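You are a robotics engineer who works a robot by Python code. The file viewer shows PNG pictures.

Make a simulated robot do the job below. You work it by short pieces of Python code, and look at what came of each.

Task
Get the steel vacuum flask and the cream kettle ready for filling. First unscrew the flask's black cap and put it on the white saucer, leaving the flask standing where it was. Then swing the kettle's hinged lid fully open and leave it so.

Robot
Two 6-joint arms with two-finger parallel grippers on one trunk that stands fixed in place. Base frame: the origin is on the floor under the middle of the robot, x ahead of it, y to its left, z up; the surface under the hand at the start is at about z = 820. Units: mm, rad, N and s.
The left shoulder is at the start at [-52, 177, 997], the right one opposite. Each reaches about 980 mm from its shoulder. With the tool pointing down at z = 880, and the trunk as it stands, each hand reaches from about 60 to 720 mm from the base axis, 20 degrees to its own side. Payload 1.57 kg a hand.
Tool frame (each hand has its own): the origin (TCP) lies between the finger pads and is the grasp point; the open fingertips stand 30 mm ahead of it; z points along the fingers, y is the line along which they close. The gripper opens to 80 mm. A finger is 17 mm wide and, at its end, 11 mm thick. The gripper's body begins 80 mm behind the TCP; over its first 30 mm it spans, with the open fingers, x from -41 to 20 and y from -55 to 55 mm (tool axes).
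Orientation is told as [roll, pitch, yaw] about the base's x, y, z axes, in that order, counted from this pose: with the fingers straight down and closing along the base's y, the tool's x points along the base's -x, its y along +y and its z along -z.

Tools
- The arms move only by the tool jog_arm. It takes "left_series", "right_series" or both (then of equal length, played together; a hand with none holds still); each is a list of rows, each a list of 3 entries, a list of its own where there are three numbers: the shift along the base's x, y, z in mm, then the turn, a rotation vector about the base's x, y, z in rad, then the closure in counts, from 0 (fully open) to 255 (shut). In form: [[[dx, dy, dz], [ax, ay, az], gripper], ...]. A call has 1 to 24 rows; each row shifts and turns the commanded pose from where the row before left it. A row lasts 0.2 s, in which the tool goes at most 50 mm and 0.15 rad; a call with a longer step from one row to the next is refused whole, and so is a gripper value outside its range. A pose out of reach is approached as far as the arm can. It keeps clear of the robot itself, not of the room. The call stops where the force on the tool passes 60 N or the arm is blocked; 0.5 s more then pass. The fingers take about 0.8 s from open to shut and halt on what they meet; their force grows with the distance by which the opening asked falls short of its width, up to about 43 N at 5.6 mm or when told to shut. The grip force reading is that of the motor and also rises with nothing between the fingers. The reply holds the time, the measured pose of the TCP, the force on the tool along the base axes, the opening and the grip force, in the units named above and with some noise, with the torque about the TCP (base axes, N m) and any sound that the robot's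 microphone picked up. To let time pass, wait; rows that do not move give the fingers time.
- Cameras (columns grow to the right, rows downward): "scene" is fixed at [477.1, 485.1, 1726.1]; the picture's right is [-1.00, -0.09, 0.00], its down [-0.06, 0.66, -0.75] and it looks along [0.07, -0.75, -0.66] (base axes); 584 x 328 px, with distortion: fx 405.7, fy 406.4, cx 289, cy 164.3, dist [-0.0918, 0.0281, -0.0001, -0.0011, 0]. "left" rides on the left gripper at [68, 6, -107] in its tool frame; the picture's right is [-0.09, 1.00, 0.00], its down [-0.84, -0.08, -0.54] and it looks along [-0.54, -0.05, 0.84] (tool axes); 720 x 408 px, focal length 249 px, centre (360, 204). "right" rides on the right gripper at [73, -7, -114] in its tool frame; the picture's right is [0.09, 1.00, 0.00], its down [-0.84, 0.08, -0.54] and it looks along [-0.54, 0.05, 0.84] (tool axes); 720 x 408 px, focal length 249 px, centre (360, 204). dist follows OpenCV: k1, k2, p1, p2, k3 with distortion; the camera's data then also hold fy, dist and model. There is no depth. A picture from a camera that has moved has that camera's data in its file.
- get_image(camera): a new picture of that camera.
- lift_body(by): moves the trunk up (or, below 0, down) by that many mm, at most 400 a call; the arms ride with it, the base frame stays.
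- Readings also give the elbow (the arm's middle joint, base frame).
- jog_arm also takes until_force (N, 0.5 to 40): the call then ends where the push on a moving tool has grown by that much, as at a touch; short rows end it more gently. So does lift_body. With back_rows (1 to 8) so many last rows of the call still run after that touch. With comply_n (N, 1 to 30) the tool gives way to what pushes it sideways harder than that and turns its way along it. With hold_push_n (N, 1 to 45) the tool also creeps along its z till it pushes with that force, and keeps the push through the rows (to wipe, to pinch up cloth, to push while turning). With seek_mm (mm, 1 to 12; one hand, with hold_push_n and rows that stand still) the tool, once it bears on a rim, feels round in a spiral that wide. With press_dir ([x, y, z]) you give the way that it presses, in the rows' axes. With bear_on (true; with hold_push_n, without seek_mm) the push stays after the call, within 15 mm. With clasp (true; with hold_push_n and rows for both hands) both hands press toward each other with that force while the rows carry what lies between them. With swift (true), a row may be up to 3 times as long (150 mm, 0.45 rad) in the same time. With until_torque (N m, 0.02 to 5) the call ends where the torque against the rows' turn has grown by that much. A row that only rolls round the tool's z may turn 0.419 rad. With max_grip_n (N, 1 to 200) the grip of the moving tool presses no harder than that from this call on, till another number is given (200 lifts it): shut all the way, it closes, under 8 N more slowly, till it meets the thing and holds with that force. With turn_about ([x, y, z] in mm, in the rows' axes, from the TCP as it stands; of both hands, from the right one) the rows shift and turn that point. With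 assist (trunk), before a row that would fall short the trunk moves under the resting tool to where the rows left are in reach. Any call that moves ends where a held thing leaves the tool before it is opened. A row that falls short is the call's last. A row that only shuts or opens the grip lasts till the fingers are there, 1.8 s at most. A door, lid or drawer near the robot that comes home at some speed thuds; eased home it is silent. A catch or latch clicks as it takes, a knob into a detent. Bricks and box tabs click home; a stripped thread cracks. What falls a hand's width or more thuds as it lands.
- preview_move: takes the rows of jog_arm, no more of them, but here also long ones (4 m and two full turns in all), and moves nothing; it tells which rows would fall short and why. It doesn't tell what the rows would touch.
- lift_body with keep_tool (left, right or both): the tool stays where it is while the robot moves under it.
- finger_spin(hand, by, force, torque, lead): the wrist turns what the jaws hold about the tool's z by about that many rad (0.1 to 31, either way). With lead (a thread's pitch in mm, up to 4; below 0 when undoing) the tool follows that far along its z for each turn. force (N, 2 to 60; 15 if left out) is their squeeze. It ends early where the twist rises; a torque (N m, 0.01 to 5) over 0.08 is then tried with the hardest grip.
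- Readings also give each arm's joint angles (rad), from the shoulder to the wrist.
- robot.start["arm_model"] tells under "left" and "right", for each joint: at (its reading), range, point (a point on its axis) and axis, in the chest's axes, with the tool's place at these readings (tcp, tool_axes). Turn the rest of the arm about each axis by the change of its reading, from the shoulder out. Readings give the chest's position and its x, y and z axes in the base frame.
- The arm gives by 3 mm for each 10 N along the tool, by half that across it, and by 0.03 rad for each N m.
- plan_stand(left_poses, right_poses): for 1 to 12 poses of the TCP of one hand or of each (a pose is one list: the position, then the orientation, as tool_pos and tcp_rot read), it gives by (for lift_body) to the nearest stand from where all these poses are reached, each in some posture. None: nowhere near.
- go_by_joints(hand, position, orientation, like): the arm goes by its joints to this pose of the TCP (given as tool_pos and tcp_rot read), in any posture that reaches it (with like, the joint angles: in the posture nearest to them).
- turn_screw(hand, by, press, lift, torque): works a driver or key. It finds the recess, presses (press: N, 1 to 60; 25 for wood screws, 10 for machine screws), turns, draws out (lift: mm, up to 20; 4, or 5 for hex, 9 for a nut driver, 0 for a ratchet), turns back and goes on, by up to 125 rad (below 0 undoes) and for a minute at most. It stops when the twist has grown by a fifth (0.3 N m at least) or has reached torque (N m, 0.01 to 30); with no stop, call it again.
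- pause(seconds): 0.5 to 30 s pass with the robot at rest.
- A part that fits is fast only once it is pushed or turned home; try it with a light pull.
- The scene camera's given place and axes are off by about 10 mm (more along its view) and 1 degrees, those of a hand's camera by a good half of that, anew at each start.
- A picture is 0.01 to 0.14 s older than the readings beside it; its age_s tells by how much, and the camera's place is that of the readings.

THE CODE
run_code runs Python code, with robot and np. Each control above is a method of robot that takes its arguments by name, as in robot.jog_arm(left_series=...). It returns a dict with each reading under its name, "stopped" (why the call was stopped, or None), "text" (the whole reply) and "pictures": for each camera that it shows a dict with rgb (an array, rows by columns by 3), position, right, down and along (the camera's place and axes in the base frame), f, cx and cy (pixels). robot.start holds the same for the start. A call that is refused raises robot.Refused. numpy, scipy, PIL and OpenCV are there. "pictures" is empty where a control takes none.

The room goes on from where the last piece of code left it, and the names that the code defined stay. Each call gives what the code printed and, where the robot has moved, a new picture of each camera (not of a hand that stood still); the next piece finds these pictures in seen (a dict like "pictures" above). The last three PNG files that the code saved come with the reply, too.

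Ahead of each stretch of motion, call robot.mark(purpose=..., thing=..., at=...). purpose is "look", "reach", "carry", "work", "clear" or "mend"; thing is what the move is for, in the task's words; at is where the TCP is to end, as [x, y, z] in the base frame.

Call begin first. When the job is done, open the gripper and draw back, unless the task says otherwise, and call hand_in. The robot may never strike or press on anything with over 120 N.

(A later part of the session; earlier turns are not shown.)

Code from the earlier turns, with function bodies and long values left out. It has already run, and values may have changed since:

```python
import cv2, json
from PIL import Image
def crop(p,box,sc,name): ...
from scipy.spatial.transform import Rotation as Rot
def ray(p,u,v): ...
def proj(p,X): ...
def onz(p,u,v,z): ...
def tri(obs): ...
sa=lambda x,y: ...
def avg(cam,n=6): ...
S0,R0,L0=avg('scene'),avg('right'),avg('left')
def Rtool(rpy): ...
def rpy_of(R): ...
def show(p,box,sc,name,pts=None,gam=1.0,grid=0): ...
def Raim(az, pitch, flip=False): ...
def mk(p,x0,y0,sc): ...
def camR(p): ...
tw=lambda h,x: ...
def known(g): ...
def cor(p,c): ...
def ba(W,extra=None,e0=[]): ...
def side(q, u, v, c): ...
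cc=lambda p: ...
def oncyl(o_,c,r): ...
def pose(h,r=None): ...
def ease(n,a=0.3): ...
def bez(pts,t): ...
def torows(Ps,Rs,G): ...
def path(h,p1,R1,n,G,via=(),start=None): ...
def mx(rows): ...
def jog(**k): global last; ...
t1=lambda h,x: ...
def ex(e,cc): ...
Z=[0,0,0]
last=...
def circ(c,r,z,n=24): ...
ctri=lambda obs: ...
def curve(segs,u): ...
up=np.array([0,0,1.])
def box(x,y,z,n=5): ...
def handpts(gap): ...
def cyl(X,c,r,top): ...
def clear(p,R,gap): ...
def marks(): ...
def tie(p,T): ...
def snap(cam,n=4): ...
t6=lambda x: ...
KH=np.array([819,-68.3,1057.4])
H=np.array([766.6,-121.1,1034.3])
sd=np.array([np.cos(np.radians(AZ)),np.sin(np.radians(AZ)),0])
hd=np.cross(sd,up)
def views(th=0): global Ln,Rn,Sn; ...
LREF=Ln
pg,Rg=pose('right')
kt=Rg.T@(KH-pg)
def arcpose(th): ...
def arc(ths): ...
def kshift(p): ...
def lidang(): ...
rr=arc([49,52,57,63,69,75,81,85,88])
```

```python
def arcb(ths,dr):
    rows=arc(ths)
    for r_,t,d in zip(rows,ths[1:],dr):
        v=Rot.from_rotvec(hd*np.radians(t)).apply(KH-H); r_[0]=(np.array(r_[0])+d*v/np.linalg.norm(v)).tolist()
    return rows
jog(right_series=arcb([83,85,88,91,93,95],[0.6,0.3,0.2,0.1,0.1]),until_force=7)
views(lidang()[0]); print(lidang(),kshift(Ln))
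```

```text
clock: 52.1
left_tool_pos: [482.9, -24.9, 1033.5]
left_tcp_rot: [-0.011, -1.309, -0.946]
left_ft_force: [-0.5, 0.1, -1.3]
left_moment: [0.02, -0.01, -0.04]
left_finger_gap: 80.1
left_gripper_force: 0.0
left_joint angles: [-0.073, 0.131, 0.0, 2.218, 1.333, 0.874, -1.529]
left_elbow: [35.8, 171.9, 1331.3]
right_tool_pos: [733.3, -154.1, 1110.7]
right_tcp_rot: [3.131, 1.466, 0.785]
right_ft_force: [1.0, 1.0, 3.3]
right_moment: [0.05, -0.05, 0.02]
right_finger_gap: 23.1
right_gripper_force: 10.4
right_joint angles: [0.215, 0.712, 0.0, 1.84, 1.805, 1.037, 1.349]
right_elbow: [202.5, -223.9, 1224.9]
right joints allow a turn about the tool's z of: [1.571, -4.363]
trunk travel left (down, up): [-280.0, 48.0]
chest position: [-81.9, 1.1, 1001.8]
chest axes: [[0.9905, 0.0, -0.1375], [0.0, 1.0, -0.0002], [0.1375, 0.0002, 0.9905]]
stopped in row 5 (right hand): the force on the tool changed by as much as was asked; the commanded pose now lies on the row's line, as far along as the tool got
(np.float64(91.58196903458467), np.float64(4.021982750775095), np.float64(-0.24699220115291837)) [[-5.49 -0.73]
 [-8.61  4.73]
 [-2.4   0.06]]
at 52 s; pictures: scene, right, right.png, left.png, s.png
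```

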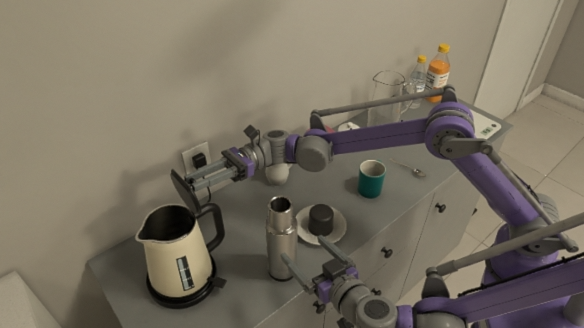

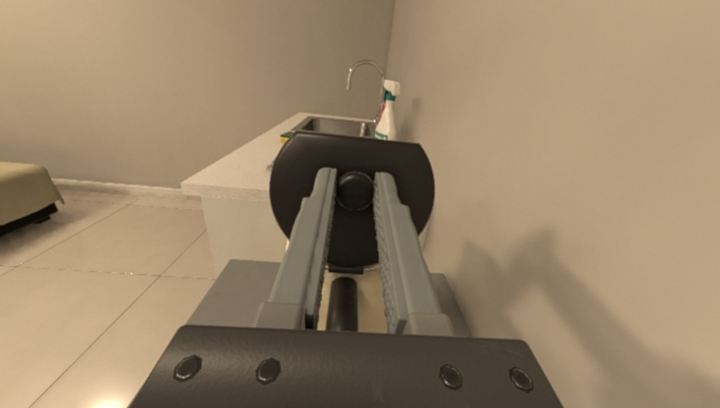

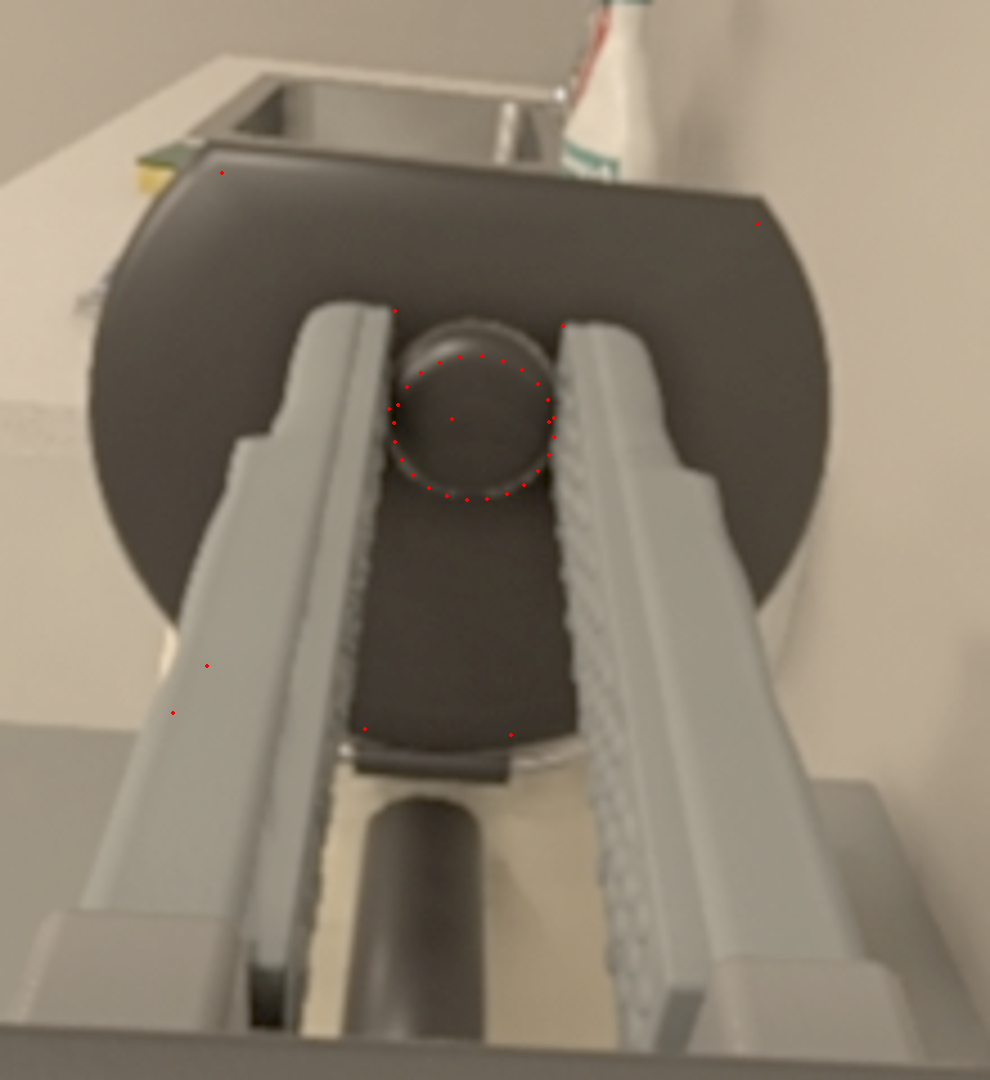

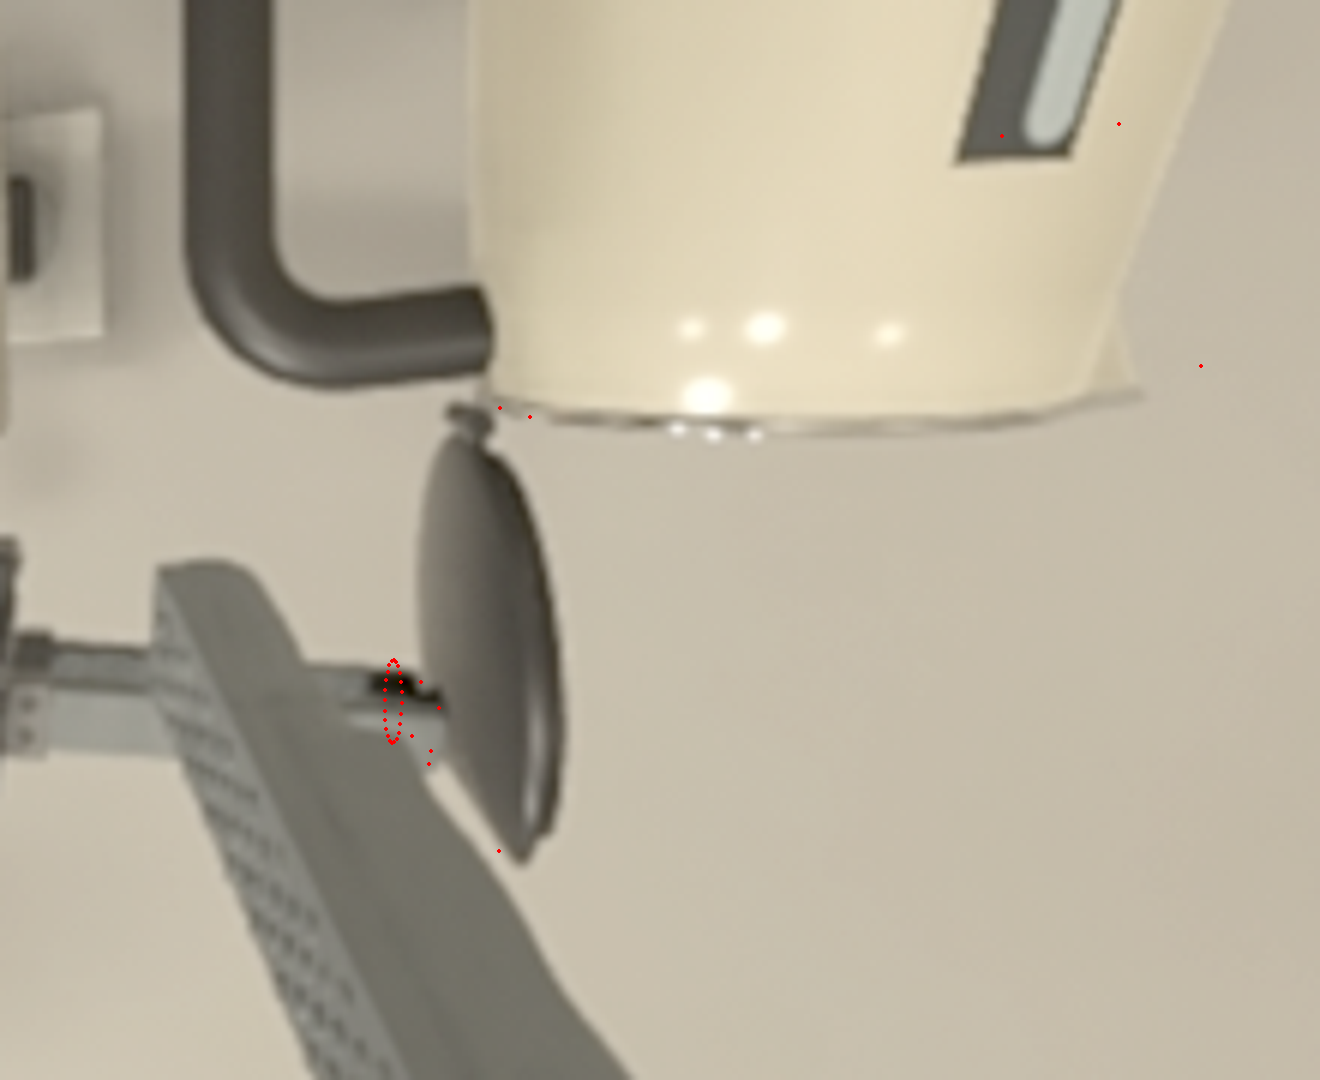

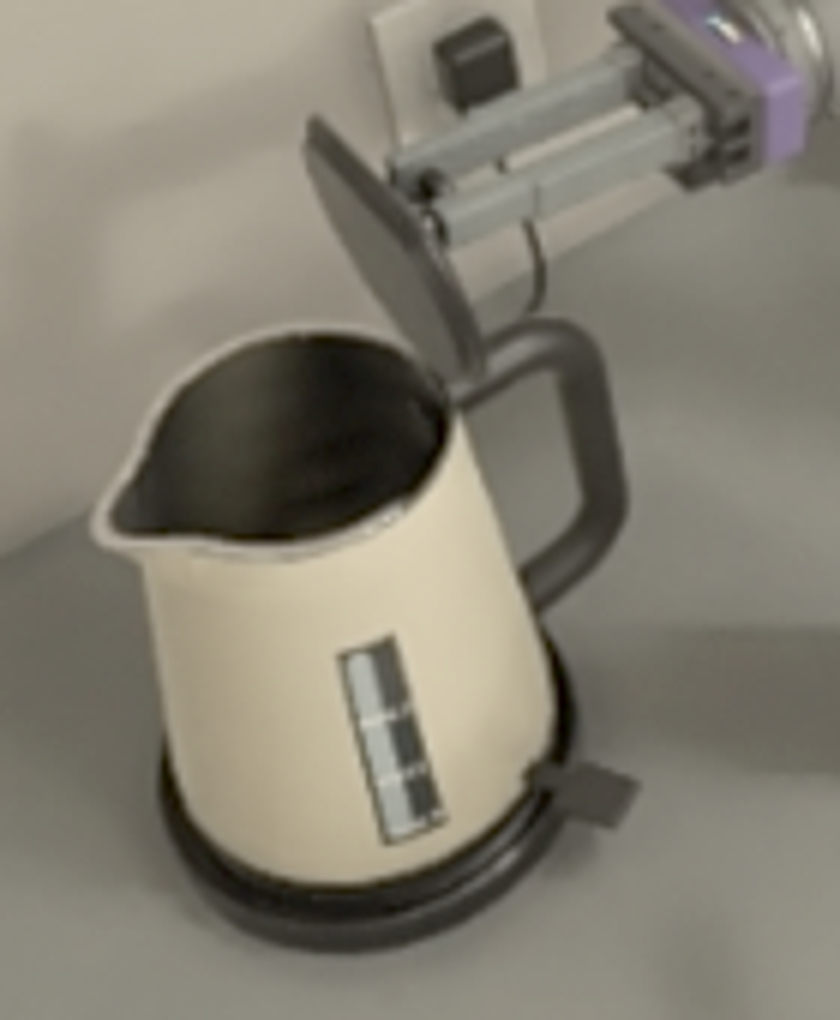

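```python
robot.mark(purpose="mend",thing="seat the kettle on its base with its lid fully open",at=[743.3,-144.2,1112.5])
d=14.3*sd+2.0*up
jog(right_series=[[(d*k).tolist(),Z,255] for k in (0.15,0.27,0.27,0.2,0.11)]+[[Z,Z,255]]*2)
views(lidang()[0]); print(lidang(),kshift(Ln))
```

```text
clock: 53.6
left_tool_pos: [482.9, -25.0, 1033.6]
left_tcp_rot: [-0.011, -1.309, -0.946]
left_ft_force: [0.1, 0.2, -0.3]
left_mean force: [0.36, 0.16, 0.08]
left_moment: [-0.03, 0.02, -0.01]
left_finger_gap: 80.1
left_gripper_force: 0.1
left_joint angles: [-0.073, 0.131, 0.0, 2.218, 1.333, 0.874, -1.529]
left_elbow: [35.8, 171.9, 1331.3]
right_tool_pos: [743.3, -143.4, 1109.9]
right_tcp_rot: [3.103, 1.474, 0.756]
right_ft_force: [1.3, 0.8, 3.9]
right_mean force: [1.28, 1.15, 4.59]
right_moment: [0.02, -0.07, -0.03]
right_finger_gap: 23.1
right_gripper_force: 11.0
right_joint angles: [0.197, 0.726, 0.0, 1.817, 1.796, 1.016, 1.347]
right_elbow: [204.9, -220.1, 1220.2]
right joints allow a turn about the tool's z of: [1.571, -4.363]
trunk travel left (down, up): [-280.0, 48.0]
chest position: [-81.9, 1.0, 1001.9]
chest axes: [[0.9905, 0.0, -0.1374], [0.0, 1.0, -0.0001], [0.1374, 0.0001, 0.9905]]
(np.float64(81.50729182180535), np.float64(-0.4243435253526684), np.float64(-0.6703241366044701)) [[-0.73 -0.44]
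 [-1.03 -0.05]
 [-0.34 -0.03]]
at 54 s; pictures: scene, right, right.png, left.png, s.png
```

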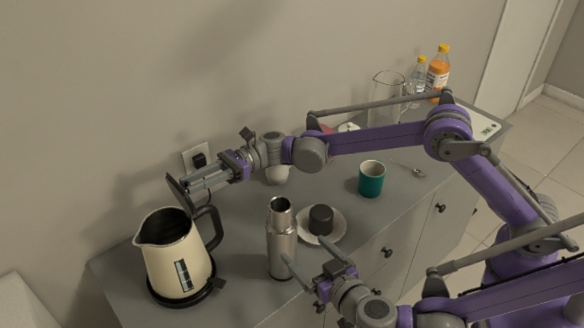

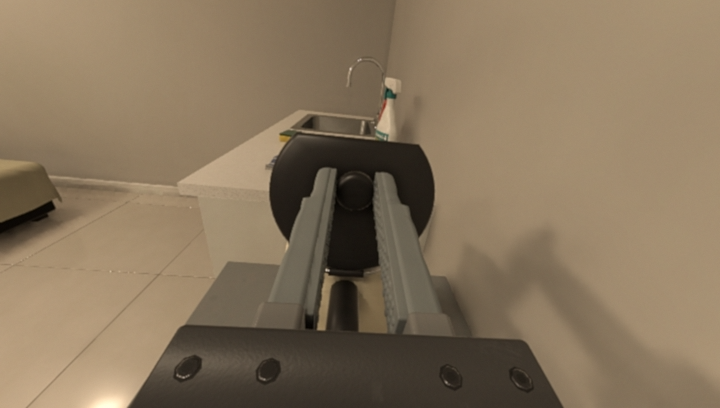

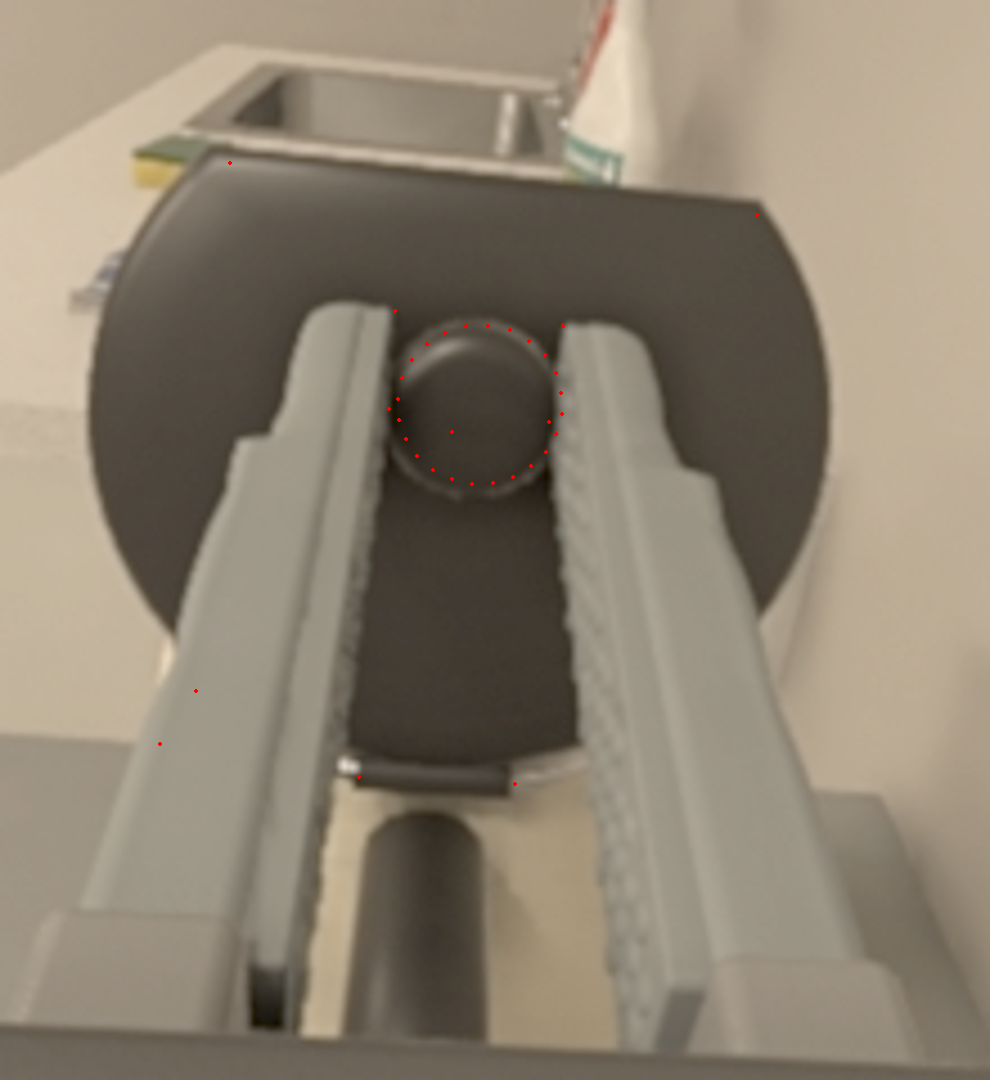

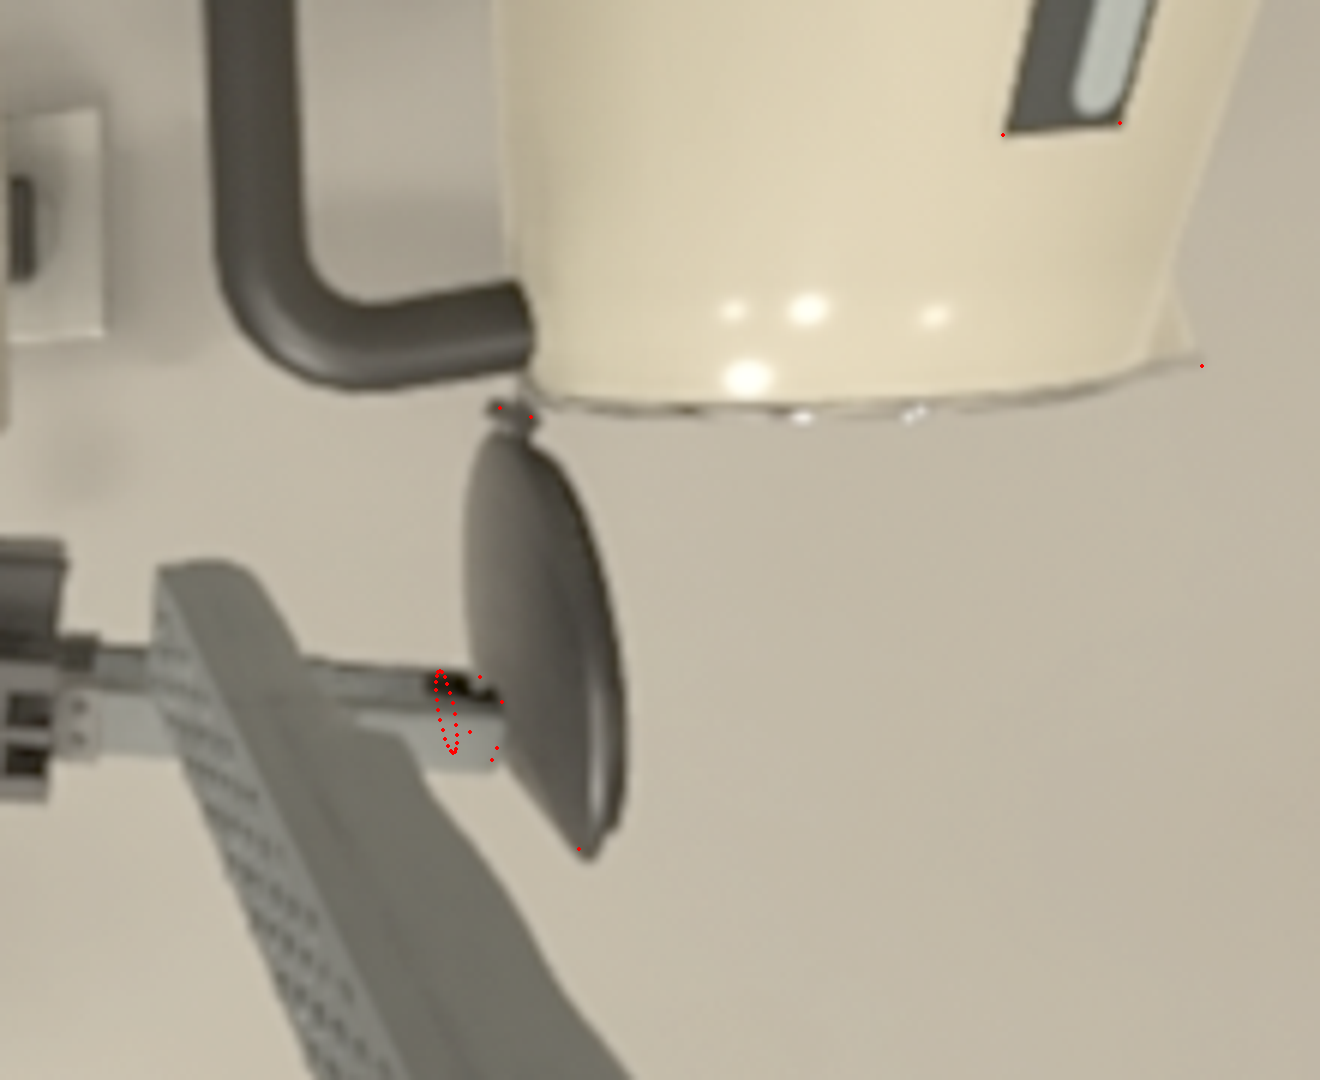

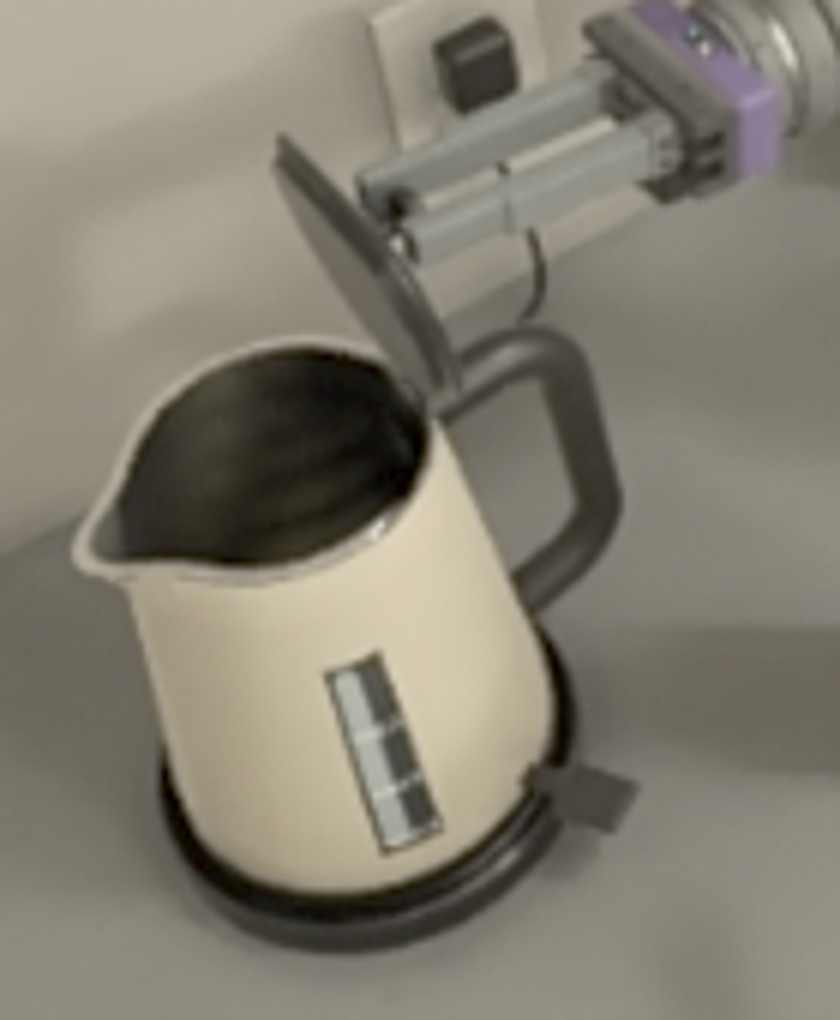

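```python
LSTOP=Ln
pr,Rr=pose('right'); end=pr-90*sd+55*up
robot.mark(purpose="clear",thing="kettle's open lid",at=end.tolist())
jog(right_series=[[Z,Z,110]]+path('right',end,Rr,8,np.linspace(95,0,8),via=[pr-50*sd]))
views(81); print(kshift(Ln))
```

```text
clock: 57.0
left_tool_pos: [483.1, -25.1, 1033.4]
left_tcp_rot: [-0.011, -1.309, -0.946]
left_ft_force: [0.2, 0.0, -0.4]
left_moment: [0.0, 0.0, 0.02]
left_finger_gap: 80.1
left_gripper_force: 0.1
left_joint angles: [-0.072, 0.131, 0.0, 2.218, 1.333, 0.874, -1.529]
left_elbow: [35.8, 171.9, 1331.3]
right_tool_pos: [679.8, -208.7, 1165.6]
right_tcp_rot: [3.108, 1.481, 0.755]
right_ft_force: [0.8, -0.6, 0.6]
right_moment: [0.01, 0.0, 0.04]
right_finger_gap: 80.0
right_gripper_force: 0.1
right_joint angles: [0.328, 0.532, 0.0, 1.791, 1.777, 1.14, 1.381]
right_elbow: [150.0, -232.9, 1268.5]
right joints allow a turn about the tool's z of: [1.571, -4.363]
trunk travel left (down, up): [-279.0, 48.0]
chest position: [-81.7, 0.9, 1001.9]
chest axes: [[0.9905, 0.0, -0.1376], [0.0, 1.0, 0.0], [0.1376, 0.0, 0.9905]]
[[-0.38  0.26]
 [-0.66 -0.08]
 [-0.36  0.15]]
at 57 s; pictures: scene, right, right.png, left.png, s.png
```

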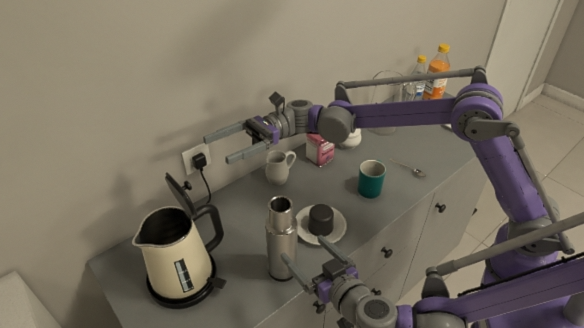

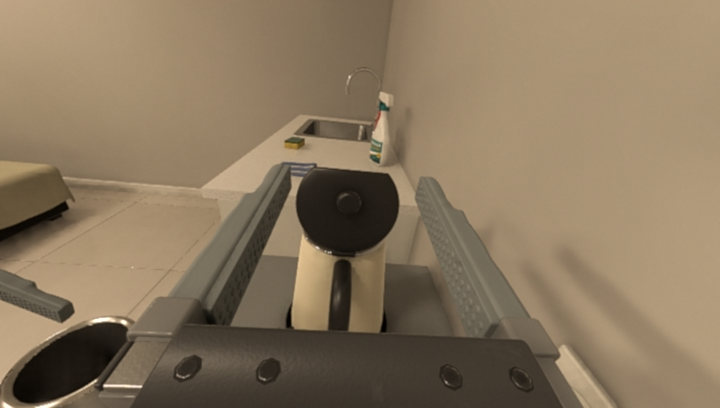

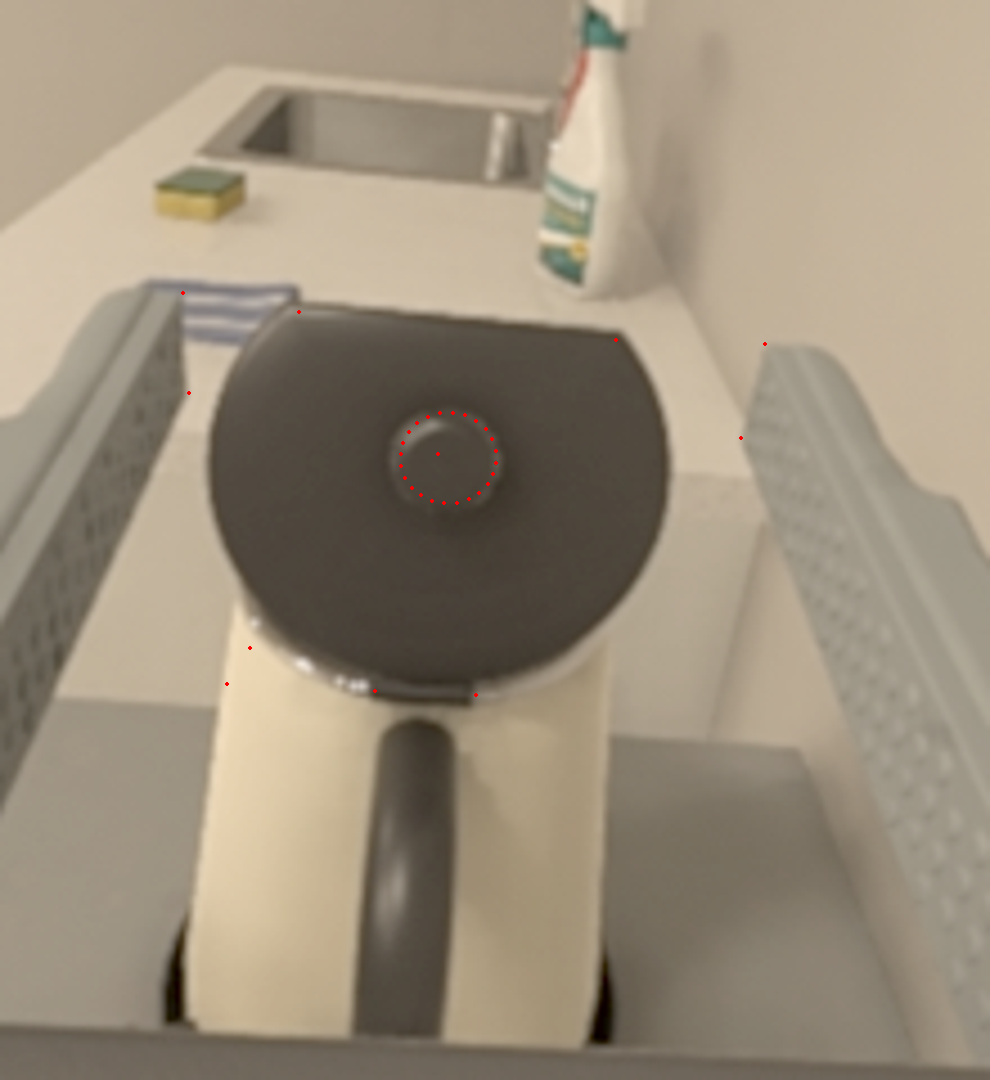

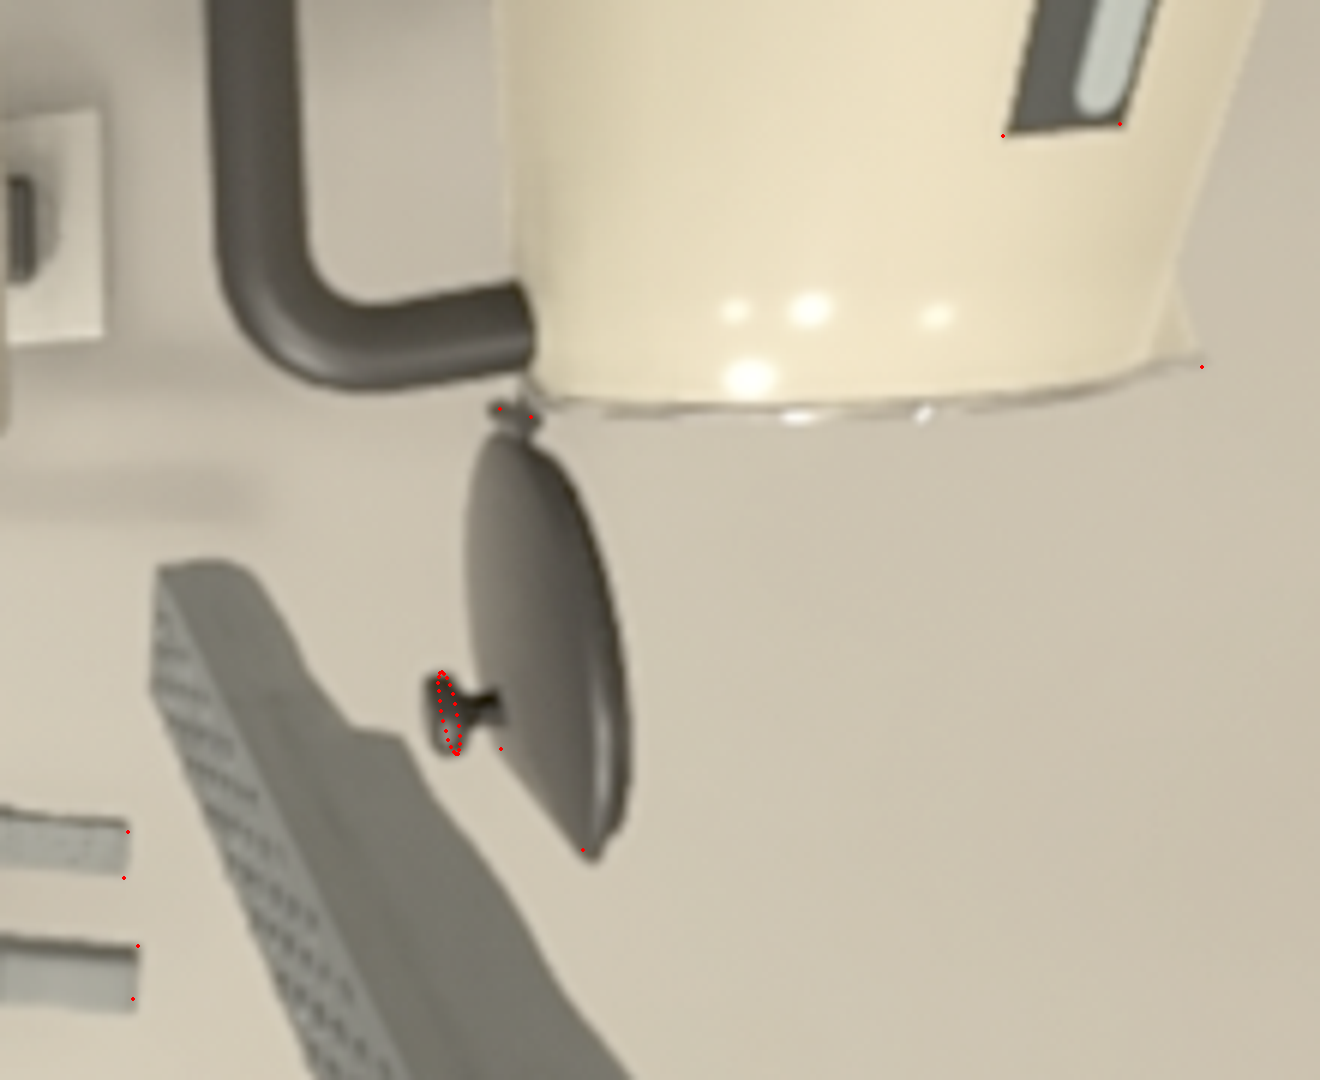

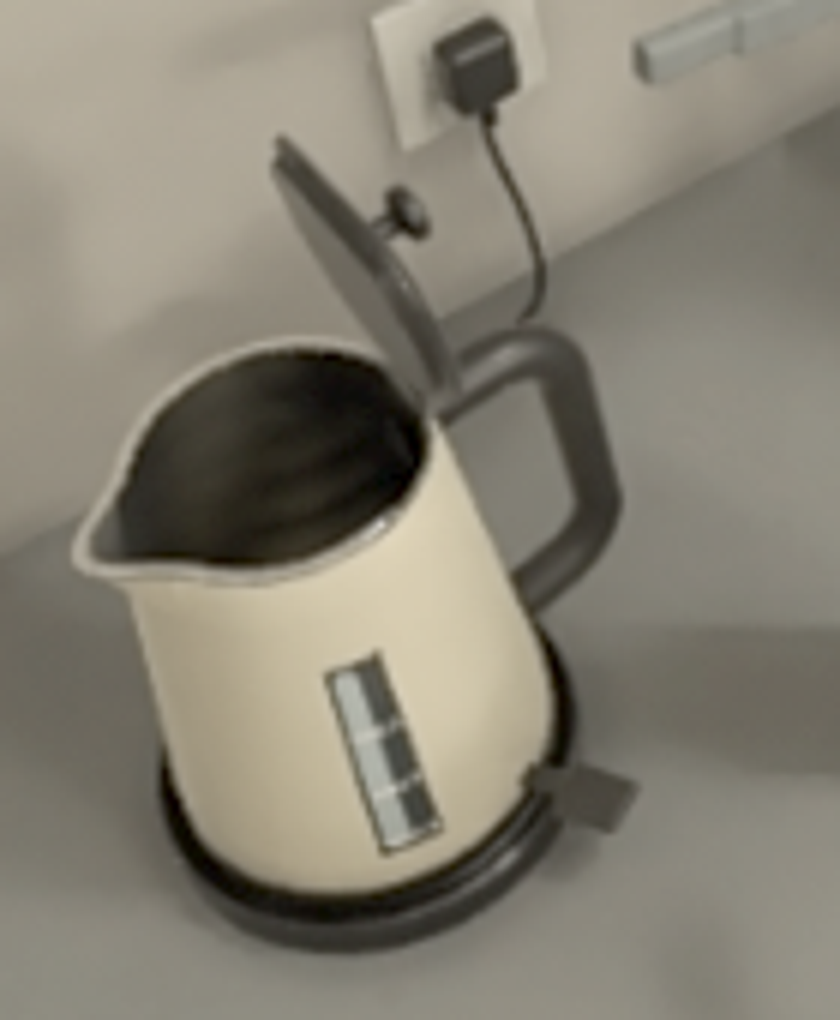

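```python
La=Ln
last=robot.pause(seconds=5); print([l for l in last['text'].split('\n') if 'sound' in l or 'mean' in l or 'clock' in l])
Lb,Sb=snap('left'),snap('scene',6)
gr=lambda p:cv2.cvtColor(p['rgb'],cv2.COLOR_RGB2GRAY).astype(np.float32)
for nm,A_ in(('since release',La),('since held at stop',LSTOP)):
    w=np.array([[1,0,486],[0,1,200]],np.float32); _,w=cv2.findTransformECC(gr(A_)[200:230,486:512],gr(Lb),w,cv2.MOTION_TRANSLATION); print('lid tip shift px',nm,w[:,2]-[486,200])
im=np.vstack([S0['rgb'][110:328,110:450],Sb['rgb'][110:328,110:450]])
Image.fromarray((255*(im/255.)**.7).astype(np.uint8)).resize((1020,1308),Image.BICUBIC).save('cmp.png')
```

```text
['clock: 62.0', 'left_mean force: [-0.04, 0.09, 0.14]', 'right_mean force: [0.08, -0.1, -0.01]']
lid tip shift px since release [-0.011 -0.021]
lid tip shift px since held at stop [0.648 0.18 ]
at 62 s; pictures: scene, cmp.png
```

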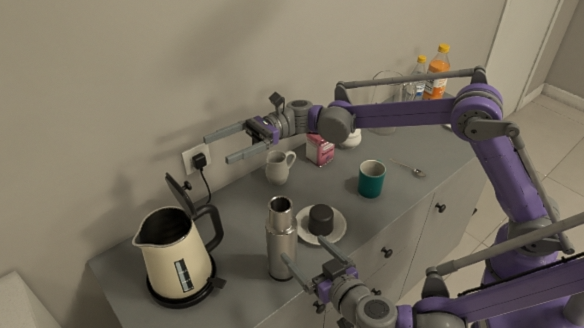

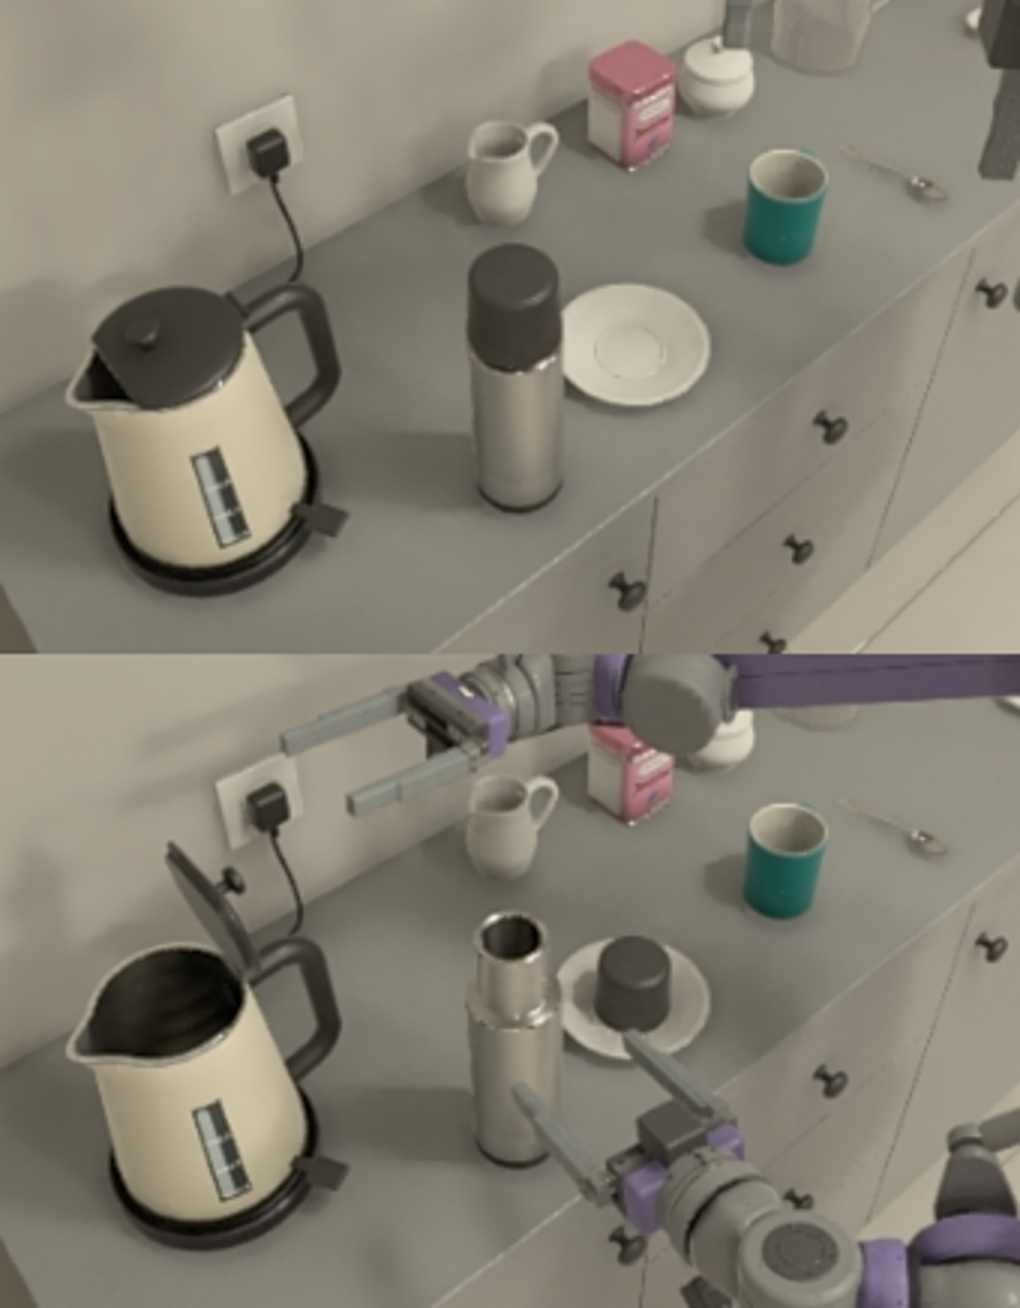

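Request:
hand_in()

```text
Handed in.
```

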